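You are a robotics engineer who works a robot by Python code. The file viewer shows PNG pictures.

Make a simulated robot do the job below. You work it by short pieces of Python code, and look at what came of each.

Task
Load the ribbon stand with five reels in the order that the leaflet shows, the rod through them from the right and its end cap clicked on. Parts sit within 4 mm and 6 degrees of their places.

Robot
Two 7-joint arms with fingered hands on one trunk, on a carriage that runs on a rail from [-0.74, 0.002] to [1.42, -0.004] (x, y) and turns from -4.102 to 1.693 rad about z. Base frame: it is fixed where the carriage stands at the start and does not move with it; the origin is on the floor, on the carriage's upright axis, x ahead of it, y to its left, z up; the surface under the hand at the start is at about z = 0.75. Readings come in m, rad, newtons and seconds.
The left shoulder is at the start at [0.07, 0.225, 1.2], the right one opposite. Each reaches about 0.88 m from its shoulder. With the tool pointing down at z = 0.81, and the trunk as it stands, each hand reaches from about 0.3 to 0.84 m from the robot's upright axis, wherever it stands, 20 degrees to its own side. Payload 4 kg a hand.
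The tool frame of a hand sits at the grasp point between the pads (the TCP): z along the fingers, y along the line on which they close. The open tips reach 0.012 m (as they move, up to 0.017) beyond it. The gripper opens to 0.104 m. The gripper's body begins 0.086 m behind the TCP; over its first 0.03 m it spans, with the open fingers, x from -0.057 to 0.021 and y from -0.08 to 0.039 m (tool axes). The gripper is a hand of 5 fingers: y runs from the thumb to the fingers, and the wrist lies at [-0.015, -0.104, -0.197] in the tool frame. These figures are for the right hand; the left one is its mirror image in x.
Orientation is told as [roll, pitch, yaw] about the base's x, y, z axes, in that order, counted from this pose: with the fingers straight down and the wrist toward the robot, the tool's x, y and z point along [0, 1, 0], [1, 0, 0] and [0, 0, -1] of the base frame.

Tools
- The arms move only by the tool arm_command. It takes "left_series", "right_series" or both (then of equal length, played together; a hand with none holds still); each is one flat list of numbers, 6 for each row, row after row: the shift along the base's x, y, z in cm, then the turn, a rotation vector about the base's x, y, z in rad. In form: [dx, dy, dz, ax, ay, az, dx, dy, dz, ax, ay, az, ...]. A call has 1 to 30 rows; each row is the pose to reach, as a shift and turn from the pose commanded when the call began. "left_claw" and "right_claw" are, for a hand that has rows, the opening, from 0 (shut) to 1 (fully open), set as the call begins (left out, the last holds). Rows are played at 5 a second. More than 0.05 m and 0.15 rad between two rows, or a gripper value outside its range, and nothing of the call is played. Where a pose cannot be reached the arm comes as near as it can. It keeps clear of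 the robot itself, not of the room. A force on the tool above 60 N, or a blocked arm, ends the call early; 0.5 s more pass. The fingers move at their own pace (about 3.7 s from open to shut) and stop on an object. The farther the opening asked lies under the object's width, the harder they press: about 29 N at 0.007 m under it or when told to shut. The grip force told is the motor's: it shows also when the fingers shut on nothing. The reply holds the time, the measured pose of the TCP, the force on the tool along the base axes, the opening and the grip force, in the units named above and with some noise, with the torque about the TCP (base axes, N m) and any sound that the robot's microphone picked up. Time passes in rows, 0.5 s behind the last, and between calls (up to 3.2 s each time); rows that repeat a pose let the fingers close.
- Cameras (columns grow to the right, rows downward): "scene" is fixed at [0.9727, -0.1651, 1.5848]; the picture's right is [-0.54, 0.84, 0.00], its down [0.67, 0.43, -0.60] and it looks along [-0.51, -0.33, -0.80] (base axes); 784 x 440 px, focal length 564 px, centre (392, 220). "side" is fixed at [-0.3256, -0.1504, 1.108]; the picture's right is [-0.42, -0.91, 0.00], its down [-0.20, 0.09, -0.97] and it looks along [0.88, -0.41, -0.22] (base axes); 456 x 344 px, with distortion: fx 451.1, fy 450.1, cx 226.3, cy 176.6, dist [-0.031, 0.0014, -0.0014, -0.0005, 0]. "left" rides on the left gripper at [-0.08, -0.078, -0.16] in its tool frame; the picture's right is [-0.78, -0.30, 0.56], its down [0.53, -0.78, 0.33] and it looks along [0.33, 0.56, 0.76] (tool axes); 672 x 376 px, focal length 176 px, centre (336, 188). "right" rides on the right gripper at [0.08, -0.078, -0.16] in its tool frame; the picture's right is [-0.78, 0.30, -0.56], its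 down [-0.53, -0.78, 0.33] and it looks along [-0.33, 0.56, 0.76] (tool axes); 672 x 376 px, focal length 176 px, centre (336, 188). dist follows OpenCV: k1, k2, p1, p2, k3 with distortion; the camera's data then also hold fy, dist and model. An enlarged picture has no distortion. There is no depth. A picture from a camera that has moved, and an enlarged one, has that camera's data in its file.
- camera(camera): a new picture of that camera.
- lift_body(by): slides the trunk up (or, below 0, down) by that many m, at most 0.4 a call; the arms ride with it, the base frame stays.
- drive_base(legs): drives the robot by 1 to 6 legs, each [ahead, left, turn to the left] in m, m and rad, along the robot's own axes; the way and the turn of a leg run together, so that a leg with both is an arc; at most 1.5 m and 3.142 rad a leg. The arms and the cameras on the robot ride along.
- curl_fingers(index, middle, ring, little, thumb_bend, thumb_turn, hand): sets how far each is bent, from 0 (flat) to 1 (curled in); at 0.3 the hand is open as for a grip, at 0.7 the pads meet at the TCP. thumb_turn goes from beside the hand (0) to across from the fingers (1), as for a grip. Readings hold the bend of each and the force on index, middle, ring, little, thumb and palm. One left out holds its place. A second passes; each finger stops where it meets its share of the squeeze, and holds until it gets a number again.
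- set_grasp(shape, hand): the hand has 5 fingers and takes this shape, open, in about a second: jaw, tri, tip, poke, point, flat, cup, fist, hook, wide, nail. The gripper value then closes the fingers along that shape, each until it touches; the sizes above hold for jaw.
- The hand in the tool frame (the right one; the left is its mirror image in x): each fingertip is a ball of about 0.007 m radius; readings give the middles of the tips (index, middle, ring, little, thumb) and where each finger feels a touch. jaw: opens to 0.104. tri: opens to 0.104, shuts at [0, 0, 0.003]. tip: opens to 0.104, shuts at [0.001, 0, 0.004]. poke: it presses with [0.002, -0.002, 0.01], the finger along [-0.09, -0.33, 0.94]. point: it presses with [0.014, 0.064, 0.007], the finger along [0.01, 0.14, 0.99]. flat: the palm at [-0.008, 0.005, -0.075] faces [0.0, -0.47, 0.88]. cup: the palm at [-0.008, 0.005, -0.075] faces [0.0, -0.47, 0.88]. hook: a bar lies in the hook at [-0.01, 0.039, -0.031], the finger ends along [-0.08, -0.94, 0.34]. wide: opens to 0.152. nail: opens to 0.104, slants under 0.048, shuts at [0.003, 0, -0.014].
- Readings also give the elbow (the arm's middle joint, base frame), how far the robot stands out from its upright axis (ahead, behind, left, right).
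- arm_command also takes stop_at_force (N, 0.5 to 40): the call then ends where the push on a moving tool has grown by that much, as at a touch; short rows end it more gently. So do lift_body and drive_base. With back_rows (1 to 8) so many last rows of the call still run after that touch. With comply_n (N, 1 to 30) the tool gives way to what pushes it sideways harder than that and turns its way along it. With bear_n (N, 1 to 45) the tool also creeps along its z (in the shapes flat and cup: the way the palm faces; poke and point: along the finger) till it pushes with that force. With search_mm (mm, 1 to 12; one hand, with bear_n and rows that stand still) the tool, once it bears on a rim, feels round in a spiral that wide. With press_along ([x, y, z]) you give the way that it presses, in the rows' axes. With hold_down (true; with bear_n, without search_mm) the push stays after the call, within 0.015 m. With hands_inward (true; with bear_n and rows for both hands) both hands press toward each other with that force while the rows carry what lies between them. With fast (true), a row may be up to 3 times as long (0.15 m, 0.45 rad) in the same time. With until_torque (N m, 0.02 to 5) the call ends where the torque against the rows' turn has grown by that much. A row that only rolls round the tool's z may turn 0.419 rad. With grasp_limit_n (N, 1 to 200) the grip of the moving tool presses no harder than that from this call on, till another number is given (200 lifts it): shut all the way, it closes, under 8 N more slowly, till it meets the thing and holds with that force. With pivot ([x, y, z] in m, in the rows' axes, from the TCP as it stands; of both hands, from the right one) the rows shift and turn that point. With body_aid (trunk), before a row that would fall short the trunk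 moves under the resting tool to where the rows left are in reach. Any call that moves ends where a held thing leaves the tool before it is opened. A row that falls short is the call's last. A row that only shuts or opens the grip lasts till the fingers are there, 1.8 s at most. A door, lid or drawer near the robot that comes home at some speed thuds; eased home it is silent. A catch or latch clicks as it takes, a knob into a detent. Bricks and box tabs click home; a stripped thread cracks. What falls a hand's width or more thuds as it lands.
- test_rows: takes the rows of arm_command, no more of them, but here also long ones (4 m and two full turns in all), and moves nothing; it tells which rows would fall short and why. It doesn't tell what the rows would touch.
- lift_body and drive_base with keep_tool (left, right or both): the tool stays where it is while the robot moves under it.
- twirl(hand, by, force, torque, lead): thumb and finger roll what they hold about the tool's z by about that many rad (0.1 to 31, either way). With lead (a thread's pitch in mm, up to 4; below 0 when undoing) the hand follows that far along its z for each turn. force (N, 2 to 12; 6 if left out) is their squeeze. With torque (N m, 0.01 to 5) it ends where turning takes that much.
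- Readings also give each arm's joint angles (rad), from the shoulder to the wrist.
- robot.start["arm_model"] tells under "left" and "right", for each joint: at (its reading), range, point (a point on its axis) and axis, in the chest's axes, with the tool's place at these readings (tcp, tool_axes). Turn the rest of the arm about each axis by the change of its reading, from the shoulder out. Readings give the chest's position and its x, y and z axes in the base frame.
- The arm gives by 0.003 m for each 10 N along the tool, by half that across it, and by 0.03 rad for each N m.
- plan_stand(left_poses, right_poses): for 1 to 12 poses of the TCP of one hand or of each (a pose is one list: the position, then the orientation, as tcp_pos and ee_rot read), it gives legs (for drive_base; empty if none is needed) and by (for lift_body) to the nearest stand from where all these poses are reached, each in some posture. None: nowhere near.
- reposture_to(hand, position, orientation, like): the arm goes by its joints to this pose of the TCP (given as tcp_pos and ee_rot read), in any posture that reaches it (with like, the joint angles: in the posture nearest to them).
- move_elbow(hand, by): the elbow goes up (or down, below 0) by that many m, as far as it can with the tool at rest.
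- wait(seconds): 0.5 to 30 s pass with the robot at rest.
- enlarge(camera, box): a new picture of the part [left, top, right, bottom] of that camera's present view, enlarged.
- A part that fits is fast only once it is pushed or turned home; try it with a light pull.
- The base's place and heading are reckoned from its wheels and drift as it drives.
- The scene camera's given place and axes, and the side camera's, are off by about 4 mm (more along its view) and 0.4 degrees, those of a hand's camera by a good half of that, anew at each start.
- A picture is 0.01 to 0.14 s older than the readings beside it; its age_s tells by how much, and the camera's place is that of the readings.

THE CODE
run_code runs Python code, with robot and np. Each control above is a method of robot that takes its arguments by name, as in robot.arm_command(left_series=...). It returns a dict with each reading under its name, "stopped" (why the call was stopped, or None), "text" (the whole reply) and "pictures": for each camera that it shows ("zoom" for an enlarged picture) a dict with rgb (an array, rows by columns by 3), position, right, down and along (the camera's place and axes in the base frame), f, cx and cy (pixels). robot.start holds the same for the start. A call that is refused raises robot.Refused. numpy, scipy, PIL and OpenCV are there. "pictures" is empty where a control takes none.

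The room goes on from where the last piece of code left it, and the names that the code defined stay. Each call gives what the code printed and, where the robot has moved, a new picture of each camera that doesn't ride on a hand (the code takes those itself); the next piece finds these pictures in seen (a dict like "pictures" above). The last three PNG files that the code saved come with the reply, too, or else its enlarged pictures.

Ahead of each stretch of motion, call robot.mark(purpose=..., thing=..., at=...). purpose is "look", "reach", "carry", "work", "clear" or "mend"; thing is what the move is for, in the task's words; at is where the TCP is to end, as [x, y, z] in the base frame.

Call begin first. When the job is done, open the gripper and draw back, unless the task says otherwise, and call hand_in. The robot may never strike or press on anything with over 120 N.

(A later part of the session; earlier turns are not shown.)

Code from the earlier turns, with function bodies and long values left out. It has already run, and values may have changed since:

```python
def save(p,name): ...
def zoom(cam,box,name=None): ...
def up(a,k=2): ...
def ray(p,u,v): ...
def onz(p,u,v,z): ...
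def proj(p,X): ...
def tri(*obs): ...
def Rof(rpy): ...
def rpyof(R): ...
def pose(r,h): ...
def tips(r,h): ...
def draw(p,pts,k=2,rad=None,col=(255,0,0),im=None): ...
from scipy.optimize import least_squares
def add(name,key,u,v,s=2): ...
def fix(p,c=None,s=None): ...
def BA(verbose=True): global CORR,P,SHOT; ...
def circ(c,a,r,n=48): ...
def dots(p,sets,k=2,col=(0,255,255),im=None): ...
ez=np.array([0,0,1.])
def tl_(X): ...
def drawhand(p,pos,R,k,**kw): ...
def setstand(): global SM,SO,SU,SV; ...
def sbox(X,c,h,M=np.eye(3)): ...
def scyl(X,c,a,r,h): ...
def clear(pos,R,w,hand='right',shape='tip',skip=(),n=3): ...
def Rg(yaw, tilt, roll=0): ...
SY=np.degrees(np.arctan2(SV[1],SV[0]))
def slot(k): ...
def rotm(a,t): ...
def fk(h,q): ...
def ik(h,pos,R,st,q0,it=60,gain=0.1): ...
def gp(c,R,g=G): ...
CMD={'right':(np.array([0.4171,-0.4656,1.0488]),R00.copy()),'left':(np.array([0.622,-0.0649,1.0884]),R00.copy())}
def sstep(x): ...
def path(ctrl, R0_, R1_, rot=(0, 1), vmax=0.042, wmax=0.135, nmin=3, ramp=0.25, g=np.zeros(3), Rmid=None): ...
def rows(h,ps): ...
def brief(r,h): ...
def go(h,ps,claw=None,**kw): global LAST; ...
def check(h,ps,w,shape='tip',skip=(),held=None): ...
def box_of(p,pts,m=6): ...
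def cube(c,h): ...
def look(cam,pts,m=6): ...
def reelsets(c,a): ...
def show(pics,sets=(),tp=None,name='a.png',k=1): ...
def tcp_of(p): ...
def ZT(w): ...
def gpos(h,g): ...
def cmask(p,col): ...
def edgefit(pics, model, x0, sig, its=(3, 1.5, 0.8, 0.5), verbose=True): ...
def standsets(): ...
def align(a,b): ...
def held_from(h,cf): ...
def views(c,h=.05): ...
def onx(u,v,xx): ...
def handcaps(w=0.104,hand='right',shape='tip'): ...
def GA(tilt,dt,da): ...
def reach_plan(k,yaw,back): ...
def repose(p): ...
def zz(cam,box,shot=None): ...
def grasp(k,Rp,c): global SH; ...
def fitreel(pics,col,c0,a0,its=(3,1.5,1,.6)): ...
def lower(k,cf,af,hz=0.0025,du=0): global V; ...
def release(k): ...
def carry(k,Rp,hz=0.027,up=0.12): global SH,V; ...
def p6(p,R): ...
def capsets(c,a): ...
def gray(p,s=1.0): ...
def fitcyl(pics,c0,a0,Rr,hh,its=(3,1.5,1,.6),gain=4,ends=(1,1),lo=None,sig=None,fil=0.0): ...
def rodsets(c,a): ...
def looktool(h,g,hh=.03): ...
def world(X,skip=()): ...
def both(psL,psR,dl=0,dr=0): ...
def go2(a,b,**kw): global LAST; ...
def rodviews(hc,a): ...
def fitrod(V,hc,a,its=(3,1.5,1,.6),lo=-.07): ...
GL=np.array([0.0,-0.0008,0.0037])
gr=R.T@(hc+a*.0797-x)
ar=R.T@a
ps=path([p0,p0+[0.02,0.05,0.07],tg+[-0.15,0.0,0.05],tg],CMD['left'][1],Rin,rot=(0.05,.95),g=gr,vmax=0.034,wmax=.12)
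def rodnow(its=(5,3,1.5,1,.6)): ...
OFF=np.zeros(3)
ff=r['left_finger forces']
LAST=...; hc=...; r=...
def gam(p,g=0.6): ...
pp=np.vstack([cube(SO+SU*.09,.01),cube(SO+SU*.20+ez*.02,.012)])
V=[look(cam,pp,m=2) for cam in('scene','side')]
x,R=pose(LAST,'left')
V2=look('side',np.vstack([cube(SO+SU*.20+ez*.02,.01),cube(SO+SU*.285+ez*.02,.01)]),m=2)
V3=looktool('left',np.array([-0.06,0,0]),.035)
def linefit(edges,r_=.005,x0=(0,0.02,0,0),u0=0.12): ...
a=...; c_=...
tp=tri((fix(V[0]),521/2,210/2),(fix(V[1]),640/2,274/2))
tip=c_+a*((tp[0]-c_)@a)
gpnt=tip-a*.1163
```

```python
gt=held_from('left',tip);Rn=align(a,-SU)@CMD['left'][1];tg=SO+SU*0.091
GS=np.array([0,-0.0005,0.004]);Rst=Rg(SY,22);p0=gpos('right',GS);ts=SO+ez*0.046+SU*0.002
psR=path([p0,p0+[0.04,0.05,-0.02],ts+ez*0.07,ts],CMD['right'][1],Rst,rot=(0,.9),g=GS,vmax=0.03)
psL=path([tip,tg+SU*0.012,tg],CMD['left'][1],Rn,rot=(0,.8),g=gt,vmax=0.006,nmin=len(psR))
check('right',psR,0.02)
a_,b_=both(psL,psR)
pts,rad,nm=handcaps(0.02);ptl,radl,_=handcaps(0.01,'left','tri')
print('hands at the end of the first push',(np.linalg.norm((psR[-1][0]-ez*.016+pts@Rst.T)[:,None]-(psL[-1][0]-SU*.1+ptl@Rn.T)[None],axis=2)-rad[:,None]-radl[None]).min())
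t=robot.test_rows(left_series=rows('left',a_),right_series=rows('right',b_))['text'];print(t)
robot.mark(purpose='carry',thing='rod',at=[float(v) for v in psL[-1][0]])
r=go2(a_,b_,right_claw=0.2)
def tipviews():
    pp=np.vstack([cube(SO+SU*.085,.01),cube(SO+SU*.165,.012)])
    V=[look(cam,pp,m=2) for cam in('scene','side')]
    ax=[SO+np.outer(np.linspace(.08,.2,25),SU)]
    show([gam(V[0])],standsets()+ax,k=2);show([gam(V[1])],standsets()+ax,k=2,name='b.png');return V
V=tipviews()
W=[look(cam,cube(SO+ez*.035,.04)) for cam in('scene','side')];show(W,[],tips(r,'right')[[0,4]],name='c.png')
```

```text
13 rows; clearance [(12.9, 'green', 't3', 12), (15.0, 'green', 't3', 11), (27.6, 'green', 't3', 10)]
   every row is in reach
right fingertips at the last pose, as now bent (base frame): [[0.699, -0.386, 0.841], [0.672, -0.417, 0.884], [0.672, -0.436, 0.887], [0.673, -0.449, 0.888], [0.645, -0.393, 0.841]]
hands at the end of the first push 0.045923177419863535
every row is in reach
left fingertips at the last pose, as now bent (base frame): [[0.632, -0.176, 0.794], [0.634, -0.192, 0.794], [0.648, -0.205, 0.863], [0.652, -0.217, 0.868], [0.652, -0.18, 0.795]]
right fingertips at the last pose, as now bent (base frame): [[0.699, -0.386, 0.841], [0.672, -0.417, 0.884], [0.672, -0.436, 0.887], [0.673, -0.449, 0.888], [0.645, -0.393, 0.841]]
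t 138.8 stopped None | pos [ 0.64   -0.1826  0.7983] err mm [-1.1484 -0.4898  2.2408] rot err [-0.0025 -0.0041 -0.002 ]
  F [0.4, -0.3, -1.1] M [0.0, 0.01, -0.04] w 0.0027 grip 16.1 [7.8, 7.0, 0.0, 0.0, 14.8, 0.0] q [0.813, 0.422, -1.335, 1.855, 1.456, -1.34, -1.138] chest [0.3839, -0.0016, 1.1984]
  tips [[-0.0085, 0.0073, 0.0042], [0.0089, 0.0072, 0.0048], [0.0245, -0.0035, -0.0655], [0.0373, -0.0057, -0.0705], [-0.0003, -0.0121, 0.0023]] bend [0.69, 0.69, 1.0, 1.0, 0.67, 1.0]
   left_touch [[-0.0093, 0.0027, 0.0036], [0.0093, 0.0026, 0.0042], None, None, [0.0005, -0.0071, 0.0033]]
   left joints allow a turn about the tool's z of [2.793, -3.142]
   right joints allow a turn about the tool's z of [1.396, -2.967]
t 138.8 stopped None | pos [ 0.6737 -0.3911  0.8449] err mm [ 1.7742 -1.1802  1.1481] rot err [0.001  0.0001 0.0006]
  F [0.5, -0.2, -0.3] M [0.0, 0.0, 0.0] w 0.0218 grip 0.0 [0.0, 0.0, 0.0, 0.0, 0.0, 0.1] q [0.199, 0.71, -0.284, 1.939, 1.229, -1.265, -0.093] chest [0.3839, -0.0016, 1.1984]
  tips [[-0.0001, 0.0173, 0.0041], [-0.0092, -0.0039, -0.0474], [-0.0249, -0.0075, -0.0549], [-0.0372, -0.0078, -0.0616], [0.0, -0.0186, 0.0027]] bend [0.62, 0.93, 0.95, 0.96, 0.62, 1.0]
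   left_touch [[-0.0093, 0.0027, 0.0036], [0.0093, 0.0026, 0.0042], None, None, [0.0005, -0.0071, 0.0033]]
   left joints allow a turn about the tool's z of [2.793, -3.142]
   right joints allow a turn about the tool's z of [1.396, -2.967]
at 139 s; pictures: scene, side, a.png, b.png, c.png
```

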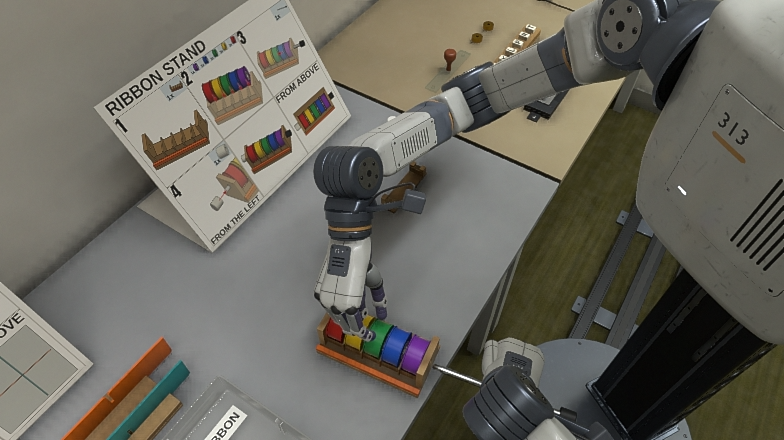

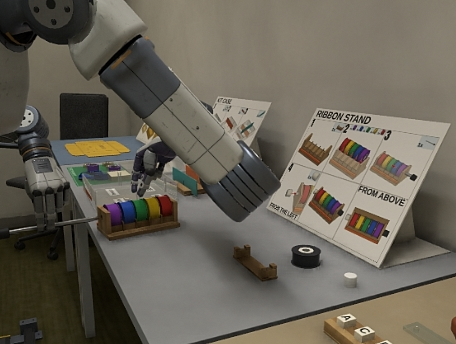

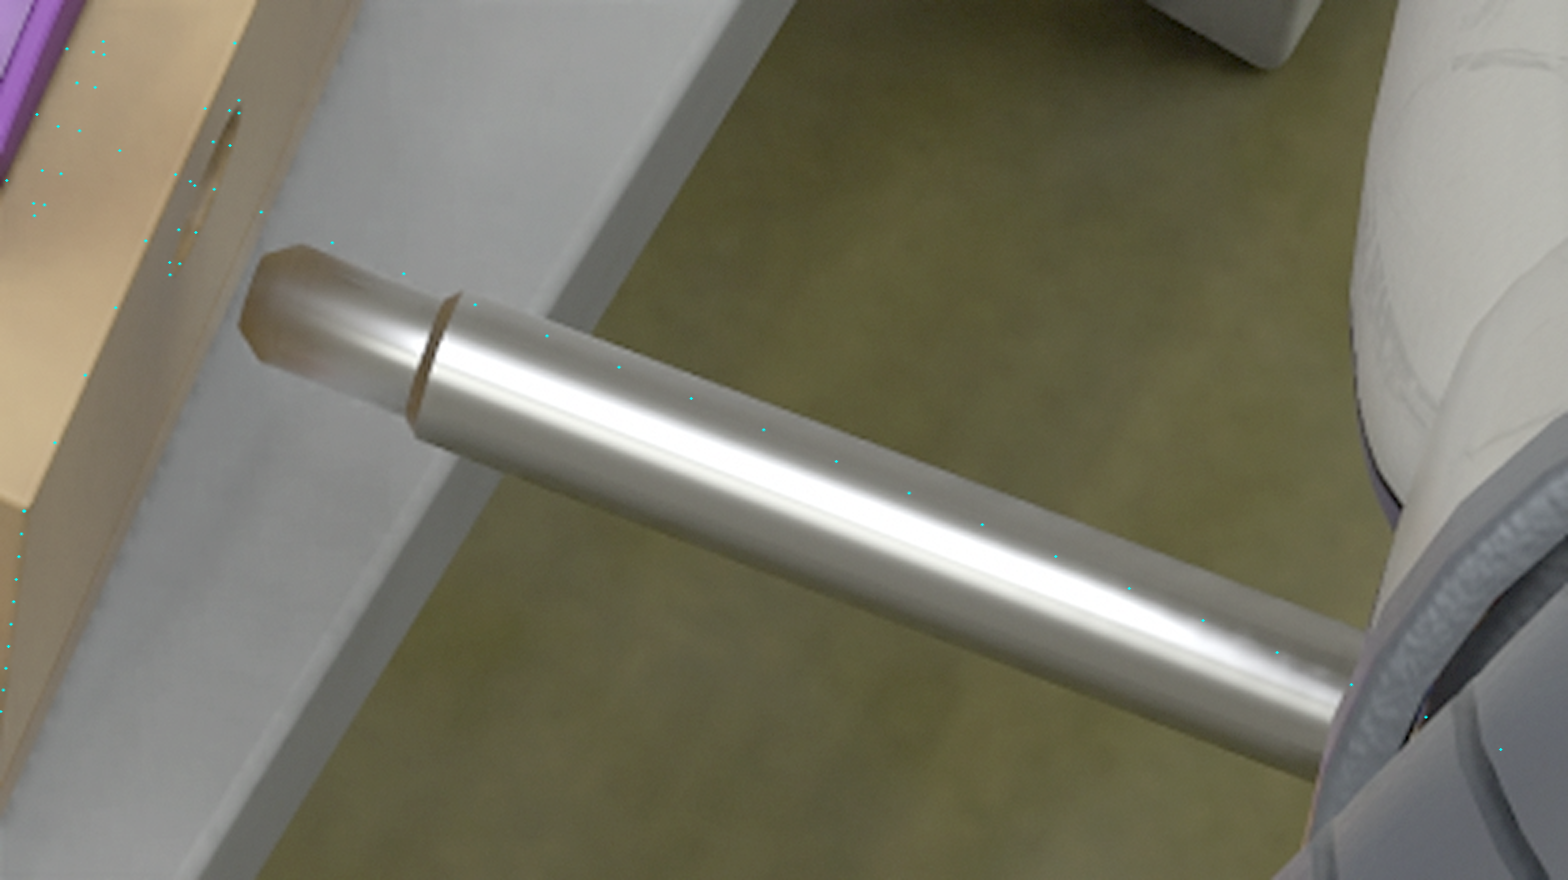

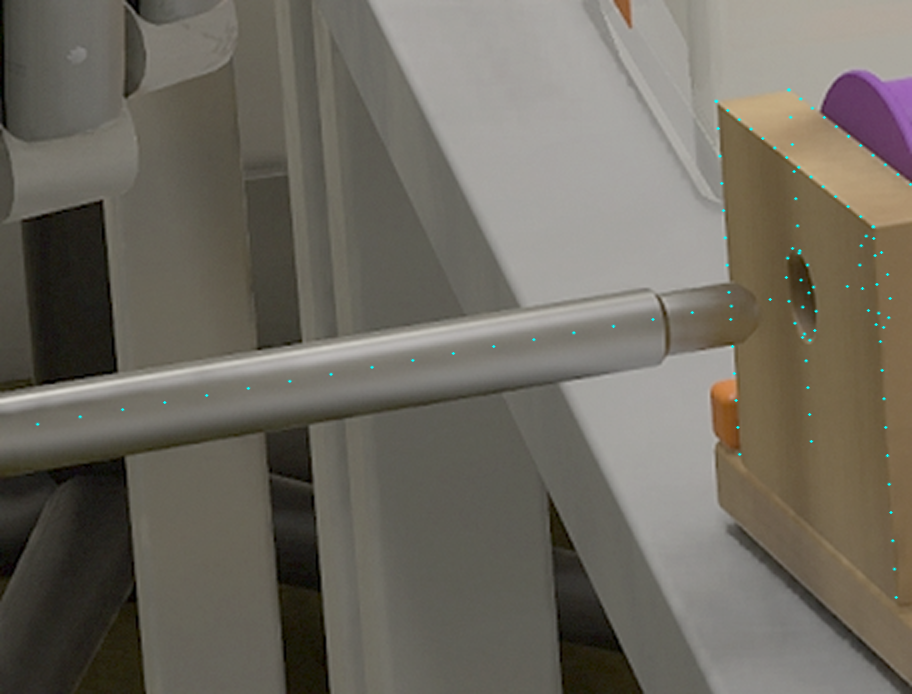

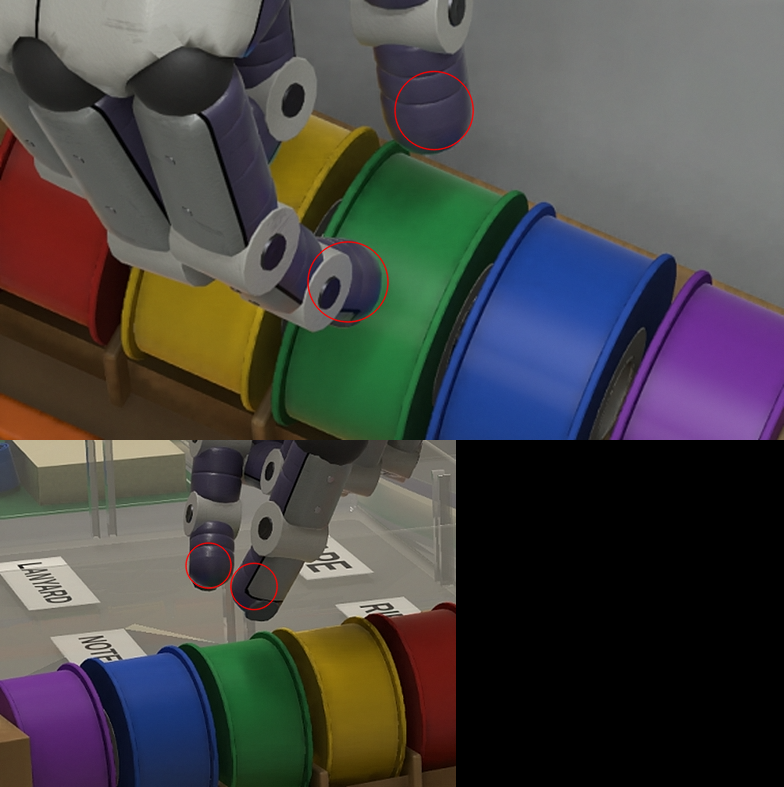

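```python
c_,a=linefit([(V[0],462,292),(V[0],1362,630),(V[0],416,436),(V[0],1312,779),(V[1],652,288),(V[1],0,397),(V[1],660,362),(V[1],0,476)],r_=.0048,x0=(0,0,0,0))
tp=tri((fix(V[0]),249/2,293/2),(fix(V[1]),754/2,312/2))
tip=c_+a*((tp[0]-c_)@a);print('tip',(tip-SO)@SM*1000,'dir',np.degrees(a@SM),'grip',(tip-a*.1163-SO)@SM*1000)
f1,f2=[fix(p) for p in W];ti=tri((f1,346,286),(f2,209,568-440))[0];tt=tri((f1,428,114),(f2,257,595-440))[0]
print('right tips',(ti-SO)@SM*1000,(tt-SO)@SM*1000,(tips(LAST,'right')[[0,4]]-SO)@SM*1000)
```

```text
res [-0.0176  0.0871 -0.0183  0.0863 -0.08   -0.0819 -0.0817 -0.0792]
tip [ 4.4883 90.9995 -2.2184] dir [  2.5853 -57.2305  -0.8883] grip [ -0.7594 207.1671  -0.4152]
right tips [19.793   0.2763 45.9717] [-16.6192  -1.0227  45.5315] [[ 19.4006   0.5533  47.0194]
 [-16.4992   0.0988  48.3545]]
at 139 s; pictures: none, as the robot has not moved
```

```python
gt=held_from('left',tip);R_old=CMD['left'][1];Rn=align(a,-SU)@R_old
psL=[(SO+SU*u-Rn@gt,Rn) for u in(.091,.090,.088,.085,.081,.077,.073,.069,.065)]
pR,RR=CMD['right'];d=SM@np.array([-.0016,.0014,-.0152])
psR=[(pR+d*s,RR) for s in(.15,.35,.55,.7,.82,.9,.96,1,1)]
robot.mark(purpose='work',thing='rod',at=[float(v) for v in SO-SU*.011-Rn@gt])
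r=go2(psL,psR,stop_at_force=4)
V=tipviews()
```

```text
t 141.0 stopped None | pos [ 0.6446 -0.2071  0.7965] err mm [-0.8817  0.4205  0.079 ] rot err [0.0011 0.0012 0.0032]
  F [0.2, -0.6, -0.8] M [0.02, -0.04, 0.0] w 0.0029 grip 15.9 [7.7, 7.7, 0.1, 0.0, 15.4, 0.0] q [0.838, 0.353, -1.332, 1.765, 1.478, -1.36, -1.204] chest [0.3838, -0.0016, 1.1984]
  tips [[-0.0085, 0.0073, 0.0042], [0.0098, 0.007, 0.0044], [0.0245, -0.0035, -0.0655], [0.0373, -0.0057, -0.0705], [-0.0003, -0.0121, 0.0023]] bend [0.69, 0.7, 1.0, 1.0, 0.67, 1.0]
   left_touch [[-0.0087, 0.003, 0.0043], [0.0085, 0.0027, 0.0048], None, None, [0.0003, -0.0068, 0.0028]]
   left joints allow a turn about the tool's z of [2.618, -2.967]
   right joints allow a turn about the tool's z of [2.793, -2.967]
t 141.0 stopped None | pos [ 0.671  -0.3904  0.8294] err mm [ 0.8462 -1.655   0.8481] rot err [0.001  0.0001 0.0006]
  F [-0.5, 0.6, -0.2] M [0.0, 0.01, 0.05] w 0.0218 grip 0.1 [0.0, 0.1, 0.0, 0.0, 0.0, 0.1] q [0.175, 0.703, -0.291, 1.92, 1.218, -1.237, -0.12] chest [0.3838, -0.0016, 1.1984]
  tips [[-0.0001, 0.0173, 0.0041], [-0.0092, -0.0039, -0.0474], [-0.0249, -0.0075, -0.0549], [-0.0372, -0.0078, -0.0616], [0.0, -0.0186, 0.0027]] bend [0.62, 0.93, 0.95, 0.96, 0.62, 1.0]
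   left_touch [[-0.0087, 0.003, 0.0043], [0.0085, 0.0027, 0.0048], None, None, [0.0003, -0.0068, 0.0028]]
   left joints allow a turn about the tool's z of [2.618, -2.967]
   right joints allow a turn about the tool's z of [2.793, -2.967]
at 141 s; pictures: scene, side, a.png, b.png
```

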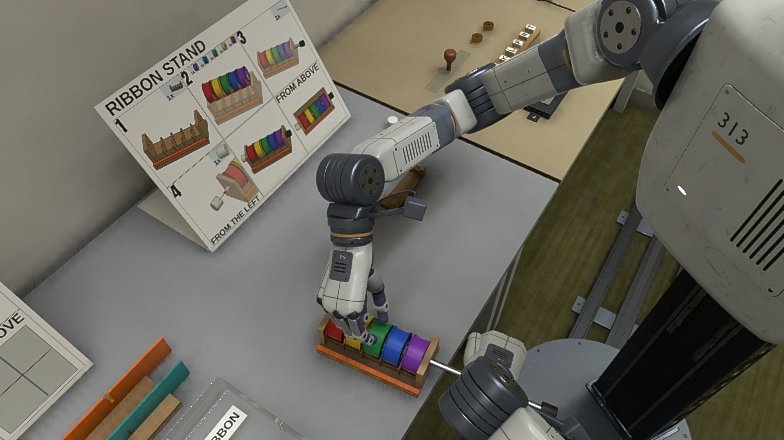

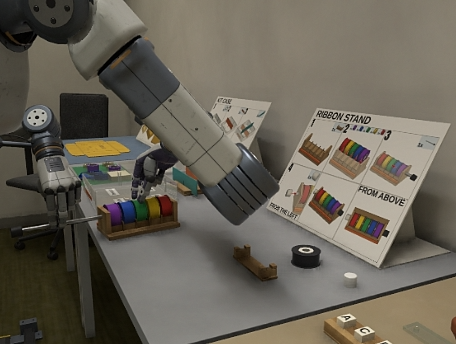

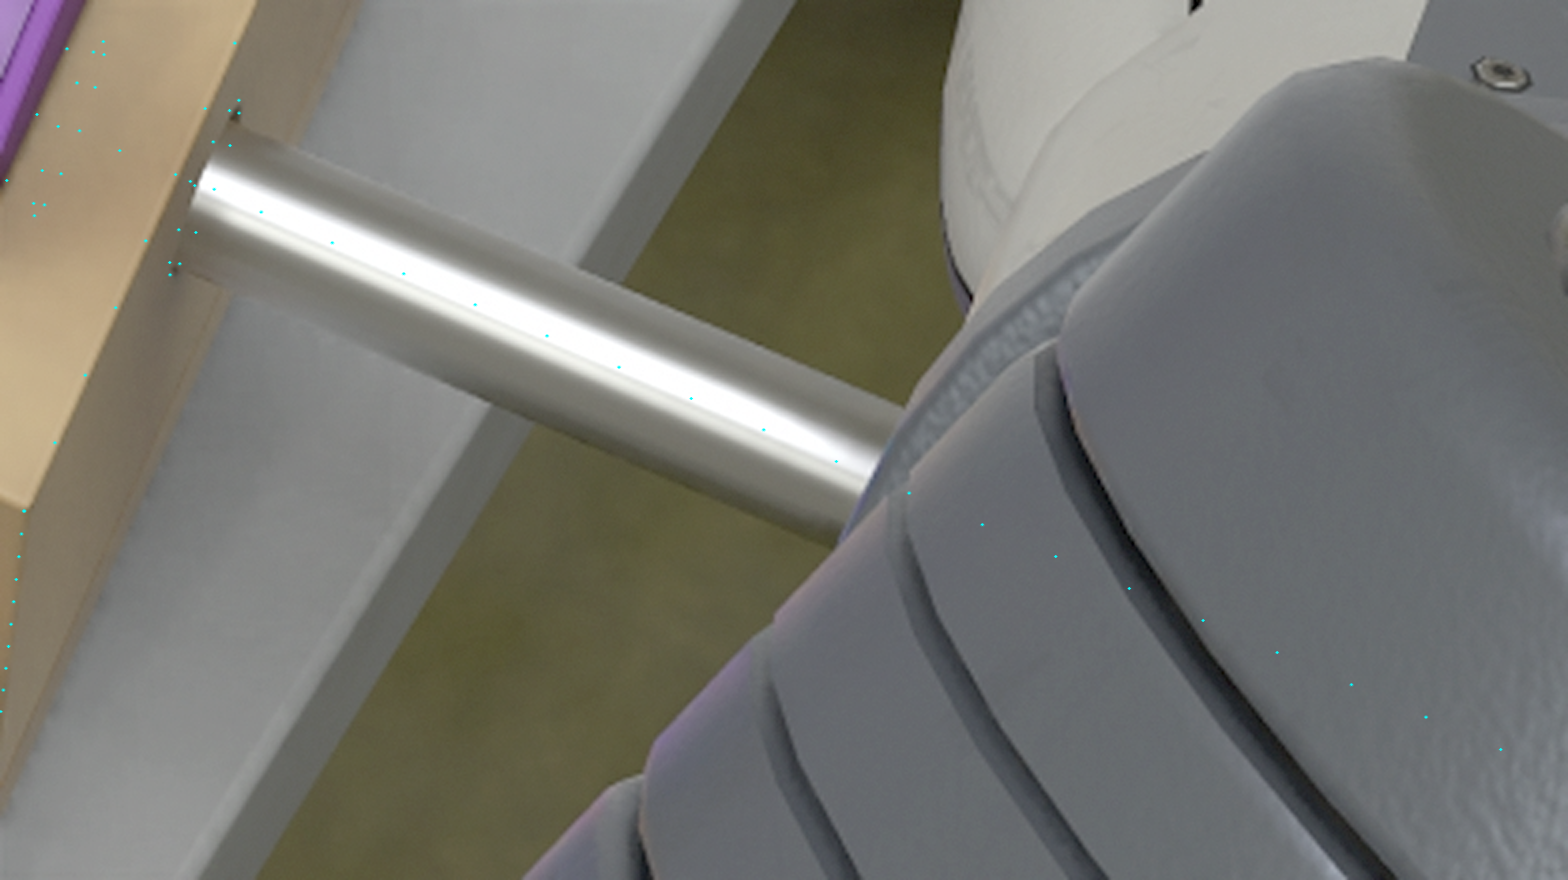

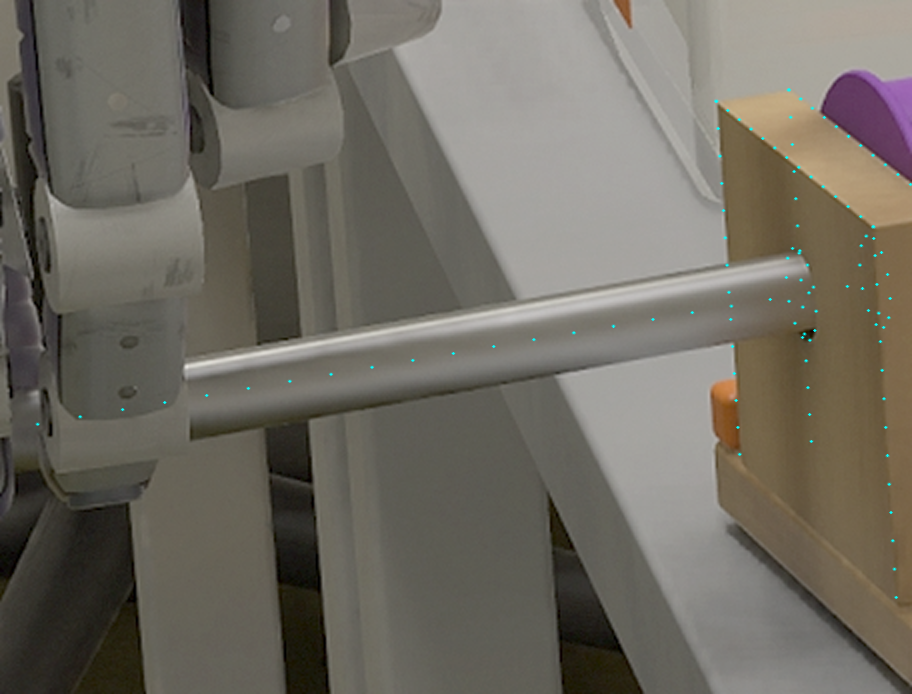

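```python
p,Rr_=CMD['left'];ds=np.r_[0.003,np.arange(0.008,0.0735,0.005),0.076]
ps=[(p-SU*d+SV*0.0003*min(1,d/.02),Rr_) for d in ds]
print(clear(ps[-1][0]-SU*.002,Rr_,0.008,'left','tri',skip=('rod',)))
r=go('left',ps,stop_at_force=4);print(r['right_force'],r['right_finger forces'])
pp=np.vstack([cube(SO,.04),cube(SO+SU*.2,.02)]);ax=[SO+np.outer(np.linspace(.08,.2,25),SU)]
V=[look(cam,pp,m=2) for cam in('scene','side')]
show([gam(V[0])],standsets()+ax,k=2);show([gam(V[1])],standsets()+ax,k=3,name='b.png')
```

```text
[(1.9, 'Rwall', 'm2'), (8.4, 'purple', 'r2'), (19.0, 'blue', 'l1')]
t 144.5 stopped None | pos [ 0.6552 -0.2836  0.7982] err mm [-0.6878 -0.7947  1.779 ] rot err [0.0011 0.0012 0.0012]
  F [-0.3, -0.4, -1.6] M [-0.04, 0.01, -0.03] w 0.0035 grip 16.2 [7.5, 8.3, 0.1, 0.0, 15.8, 0.0] q [0.902, 0.15, -1.314, 1.473, 1.506, -1.386, -1.288] chest [0.3838, -0.0018, 1.1984]
  tips [[-0.0085, 0.0073, 0.0042], [0.0096, 0.008, 0.0038], [0.0245, -0.0035, -0.0655], [0.0373, -0.0057, -0.0705], [-0.0003, -0.0121, 0.0023]] bend [0.69, 0.7, 1.0, 1.0, 0.67, 1.0]
   left_touch [[-0.0094, 0.0033, 0.0045], [0.0096, 0.0028, 0.0037], None, None, [-0.0003, -0.0066, 0.003]]
   left joints allow a turn about the tool's z of [2.094, -2.618]
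[0.2, 0.6, 0.3] [0.0, 0.0, 0.0, 0.0, 0.1, 0.1]
at 145 s; pictures: scene, side, a.png, b.png
```

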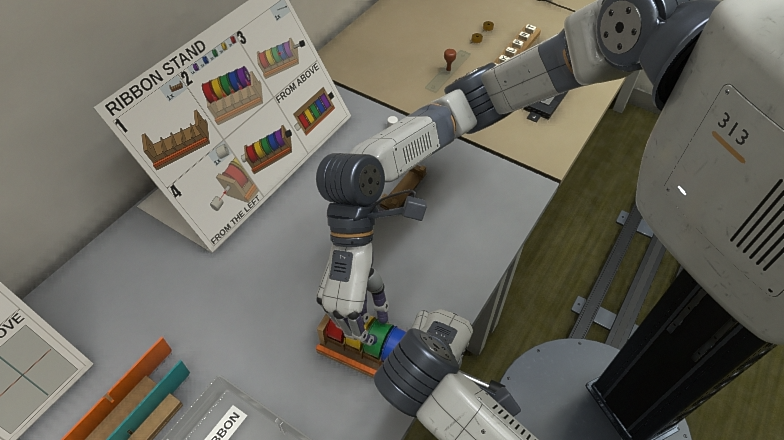

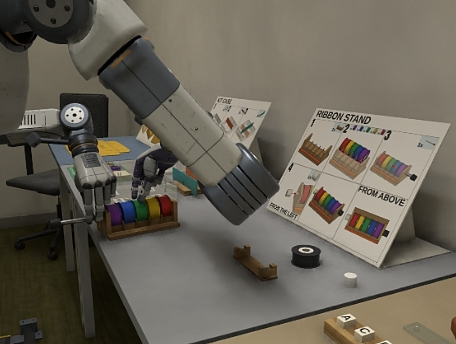

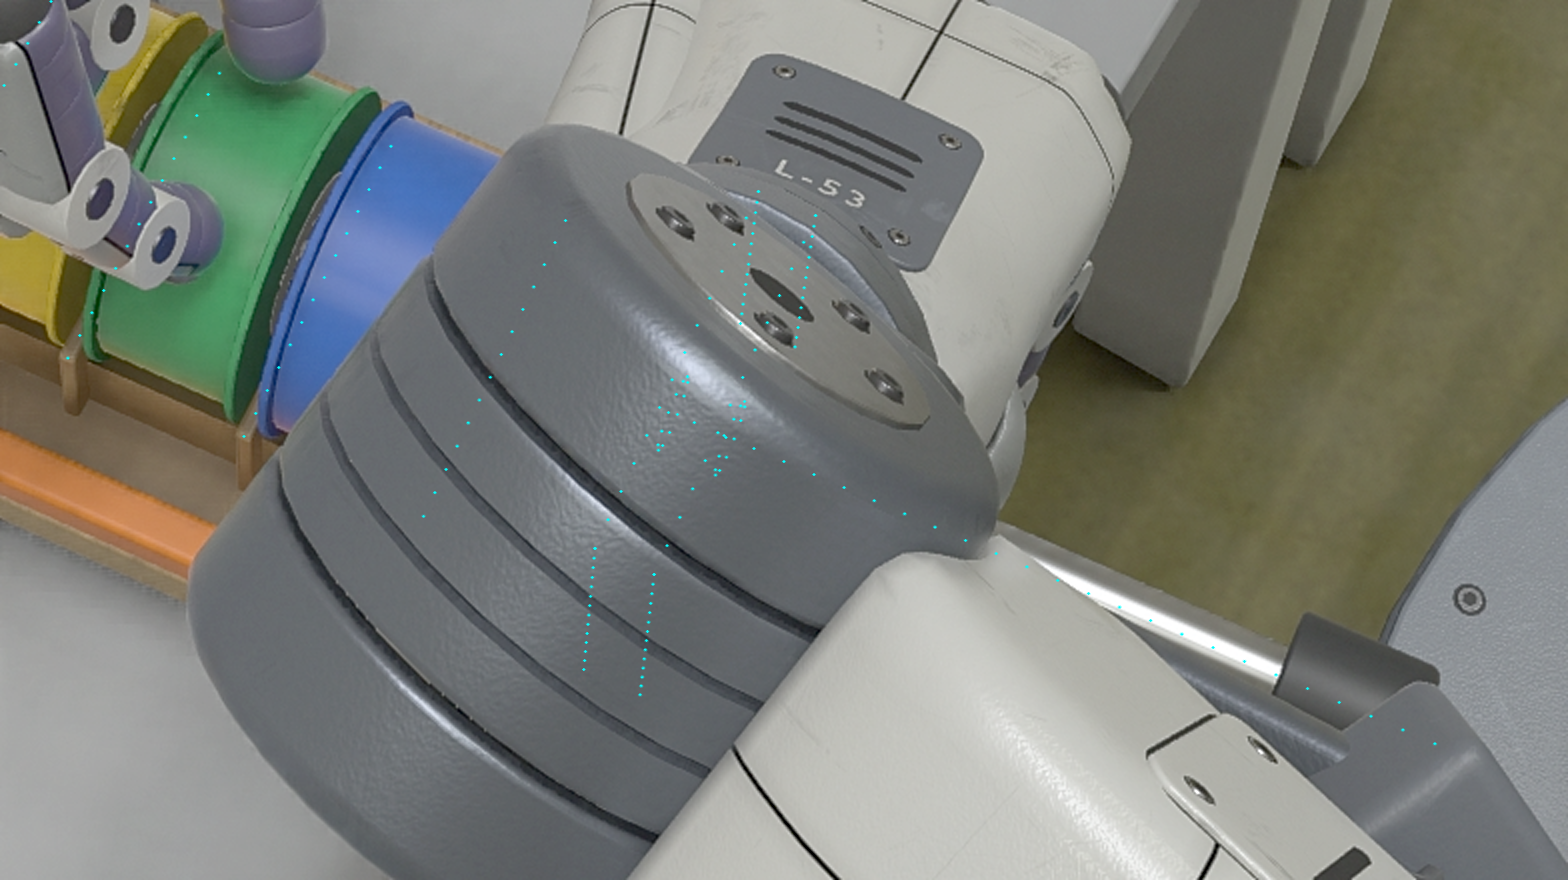

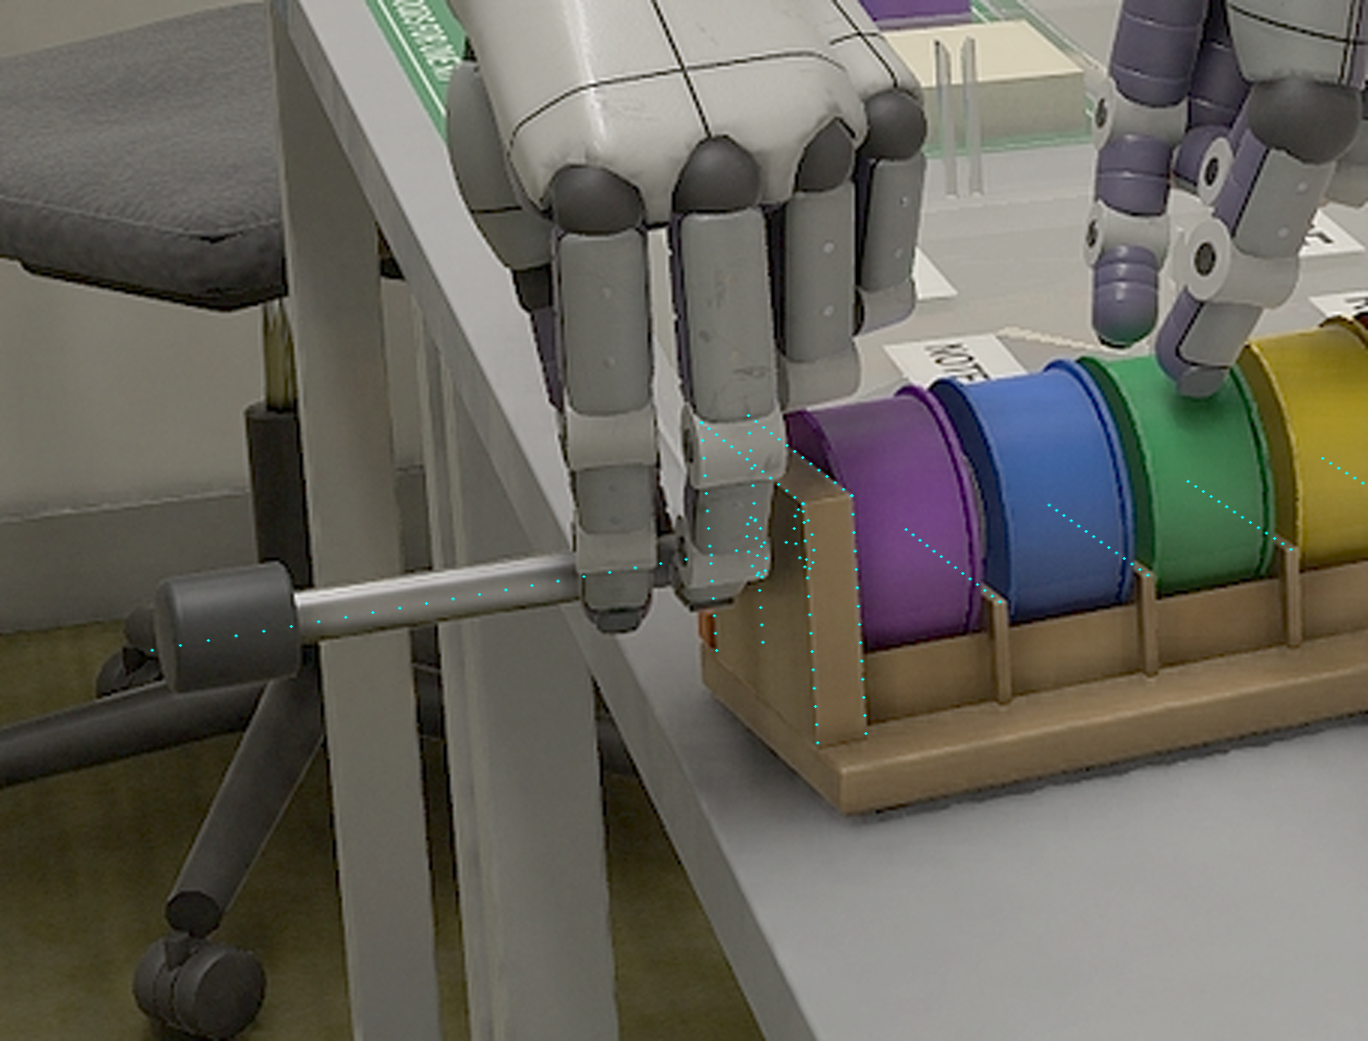

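```python
robot.mark(purpose='reach',thing='rod',at=[float(v) for v in SO+SU*.188-ez*.004])
r=go('left',[CMD['left']],claw=0.42);print(r['right_finger forces'])
V=[look(cam,pp,m=2) for cam in('scene','side')]
show([gam(V[0])],standsets()+ax,k=1);show([gam(V[1])],standsets()+ax,k=3,name='b.png')
```

```text
t 146.2 stopped None | pos [ 0.6554 -0.2834  0.7984] err mm [-0.4878 -0.5947  1.979 ] rot err [0.0011 0.0012 0.0032]
  F [0.0, -0.3, -0.1] M [0.0, 0.01, 0.01] w 0.0438 grip 0.1 [0.0, 0.0, 0.0, 0.0, 0.0, 0.1] q [0.902, 0.15, -1.314, 1.473, 1.506, -1.386, -1.286] chest [0.3837, -0.0015, 1.1984]
  tips [[-0.0095, 0.0289, 0.0045], [0.0088, 0.0293, 0.0038], [0.0245, -0.0068, -0.0552], [0.0363, -0.0074, -0.0627], [-0.0007, -0.0298, 0.0031]] bend [0.53, 0.54, 0.95, 0.97, 0.53, 1.0]
   left_mean force [-0.02, -0.19, -0.33]
   right_mean force [-0.12, 0.09, -0.07]
   left joints allow a turn about the tool's z of [2.094, -2.618]
[0.0, 0.1, 0.0, 0.0, 0.1, 0.0]
at 146 s; pictures: scene, side, a.png, b.png
```

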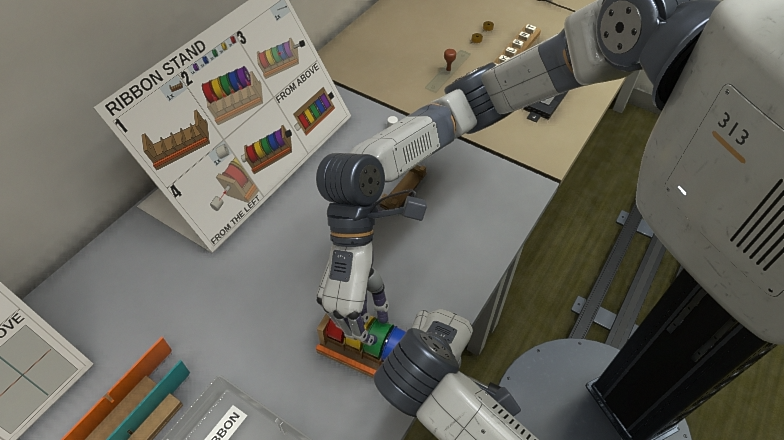

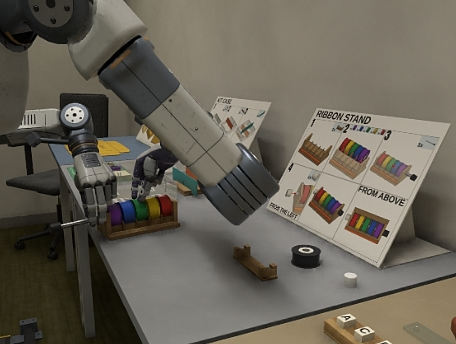

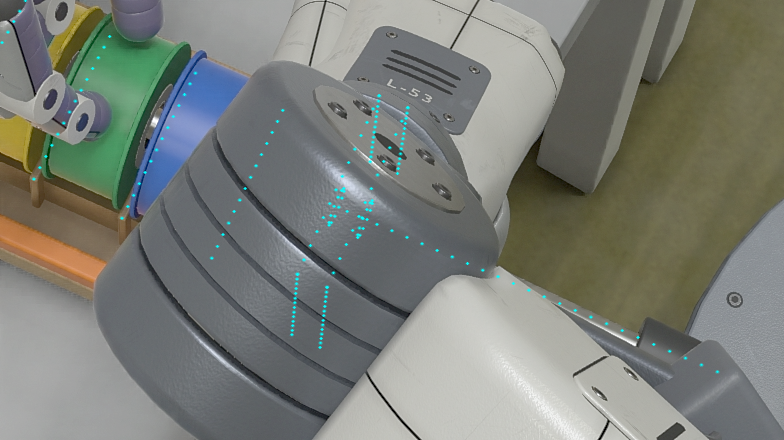

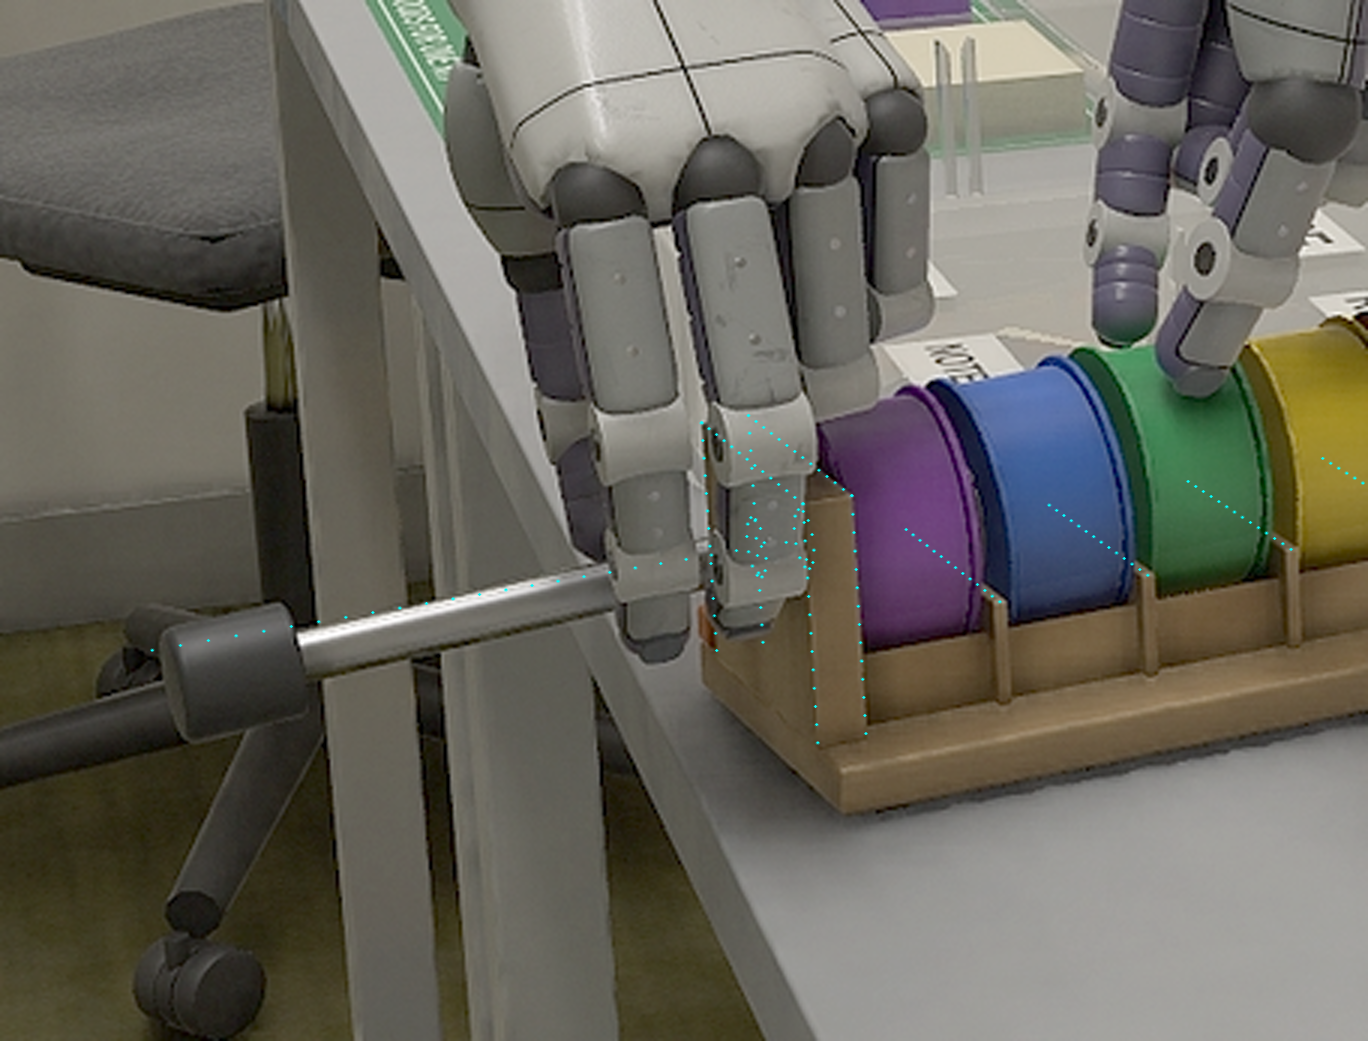

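```python
def onv(p,u,v,vv=0):
    o,d=ray(fix(p),u,v);return o+d*((vv-(o-SO)@SV)/(d@SV))
hc=onv(V[1],234/3,672/3,-0.0005);print((hc-SO)@SM*1000)
a=SO+SU*.086-ez*.001-hc;a/=np.linalg.norm(a)
OFFL=-SU*0.003;ROD=[hc-OFFL,a]
GL=np.array([0.0,-0.0005,0.0037]);Rh=Rg(SY-180,70)
p0=gpos('left',GL);tg=hc-a*0.0025-OFFL-ez*0.0008
ps=path([p0,p0+SU*0.04+ez*0.002,tg+SU*0.002,tg],CMD['left'][1],Rh,rot=(0.1,1),g=GL,vmax=0.014)
check('left',ps,0.043,'tri');print([clear(p,R,.043,'left','tri',n=1)[0] for p,R in ps])
print(clear(SO+SU*.0995-Rh@GL,Rh,.016,'left','tri',skip=('rod',)))
t=robot.test_rows(left_series=rows('left',ps+[(SO+SU*.098-Rh@GL,Rh)]))['text'];print(t)
if t.startswith('every') and min(clear(p,R,.043,'left','tri',n=1)[0][0] for p,R in ps[1:])>3:
    r=go('left',ps)
    V=[looktool('left',GL,.035)]+[look(cam,cube(hc,.035)) for cam in('scene','side')]
    show([gam(v) for v in V[1:]],rodsets(hc,a),tips(r,'left')[[0,1,4]]+OFFL,k=2);show([gam(V[0])],rodsets(*ROD),tips(r,'left')[[0,1,4]],name='b.png')
    print((tips(r,'left')[[0,1,4]]+OFFL-hc)@SM*1000)
```

```text
[ -0.5    186.0422  -6.7419]
15 rows; clearance [(5.1, 'Rwall', 'm3', 0), (9.9, 'Rwall', 'm3', 1), (9.9, 'rod', 't3', 9)]
   every row is in reach
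left fingertips at the last pose, as now bent (base frame): [[0.615, -0.202, 0.779], [0.616, -0.208, 0.796], [0.644, -0.154, 0.832], [0.645, -0.151, 0.844], [0.674, -0.196, 0.788]]
[(5.1, 'Rwall', 'm3'), (9.9, 'Rwall', 'm3'), (14.1, 'Rwall', 'r1'), (15.6, 'rod', 't3'), (15.7, 'rod', 't3'), (15.7, 'rod', 't3'), (14.2, 'rod', 'i3'), (11.9, 'rod', 'i3'), (10.6, 'rod', 't3'), (9.9, 'rod', 't3'), (9.9, 'rod', 't3'), (10.0, 'rod', 't3'), (10.0, 'rod', 't3'), (10.0, 'rod', 't3'), (10.0, 'rod', 't3')]
[(2.2, 'Rwall', 'm3'), (13.5, 'purple', 'm3'), (17.8, 'base', 'i3')]
every row is in reach
left fingertips at the last pose, as now bent (base frame): [[0.628, -0.295, 0.787], [0.628, -0.301, 0.804], [0.657, -0.247, 0.839], [0.658, -0.244, 0.852], [0.686, -0.289, 0.796]]
t 149.6 stopped None | pos [ 0.6434 -0.1977  0.7887] err mm [-1.1545 -0.364   1.0765] rot err [ 0.     -0.002   0.0052]
  F [-0.7, -0.7, 0.9] M [0.04, -0.01, 0.05] w 0.0438 grip 0.0 [0.0, 0.0, 0.1, 0.0, 0.1, 0.0] q [0.227, 0.756, -1.119, 1.972, 1.854, -0.464, -2.793] chest [0.3838, -0.0016, 1.1984]
  tips [[-0.0095, 0.0289, 0.0045], [0.0088, 0.0293, 0.0038], [0.0245, -0.0068, -0.0552], [0.0367, -0.0076, -0.0616], [-0.0007, -0.0298, 0.0031]] bend [0.53, 0.54, 0.95, 0.96, 0.53, 1.0]
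   left joints allow a turn about the tool's z of [3.316, -2.618]
[[-30.5787   4.6334  -9.125 ]
 [-30.9845  -0.9652   8.3115]
 [ 28.1117   3.246   -0.259 ]]
at 150 s; pictures: scene, side, a.png, b.png
```

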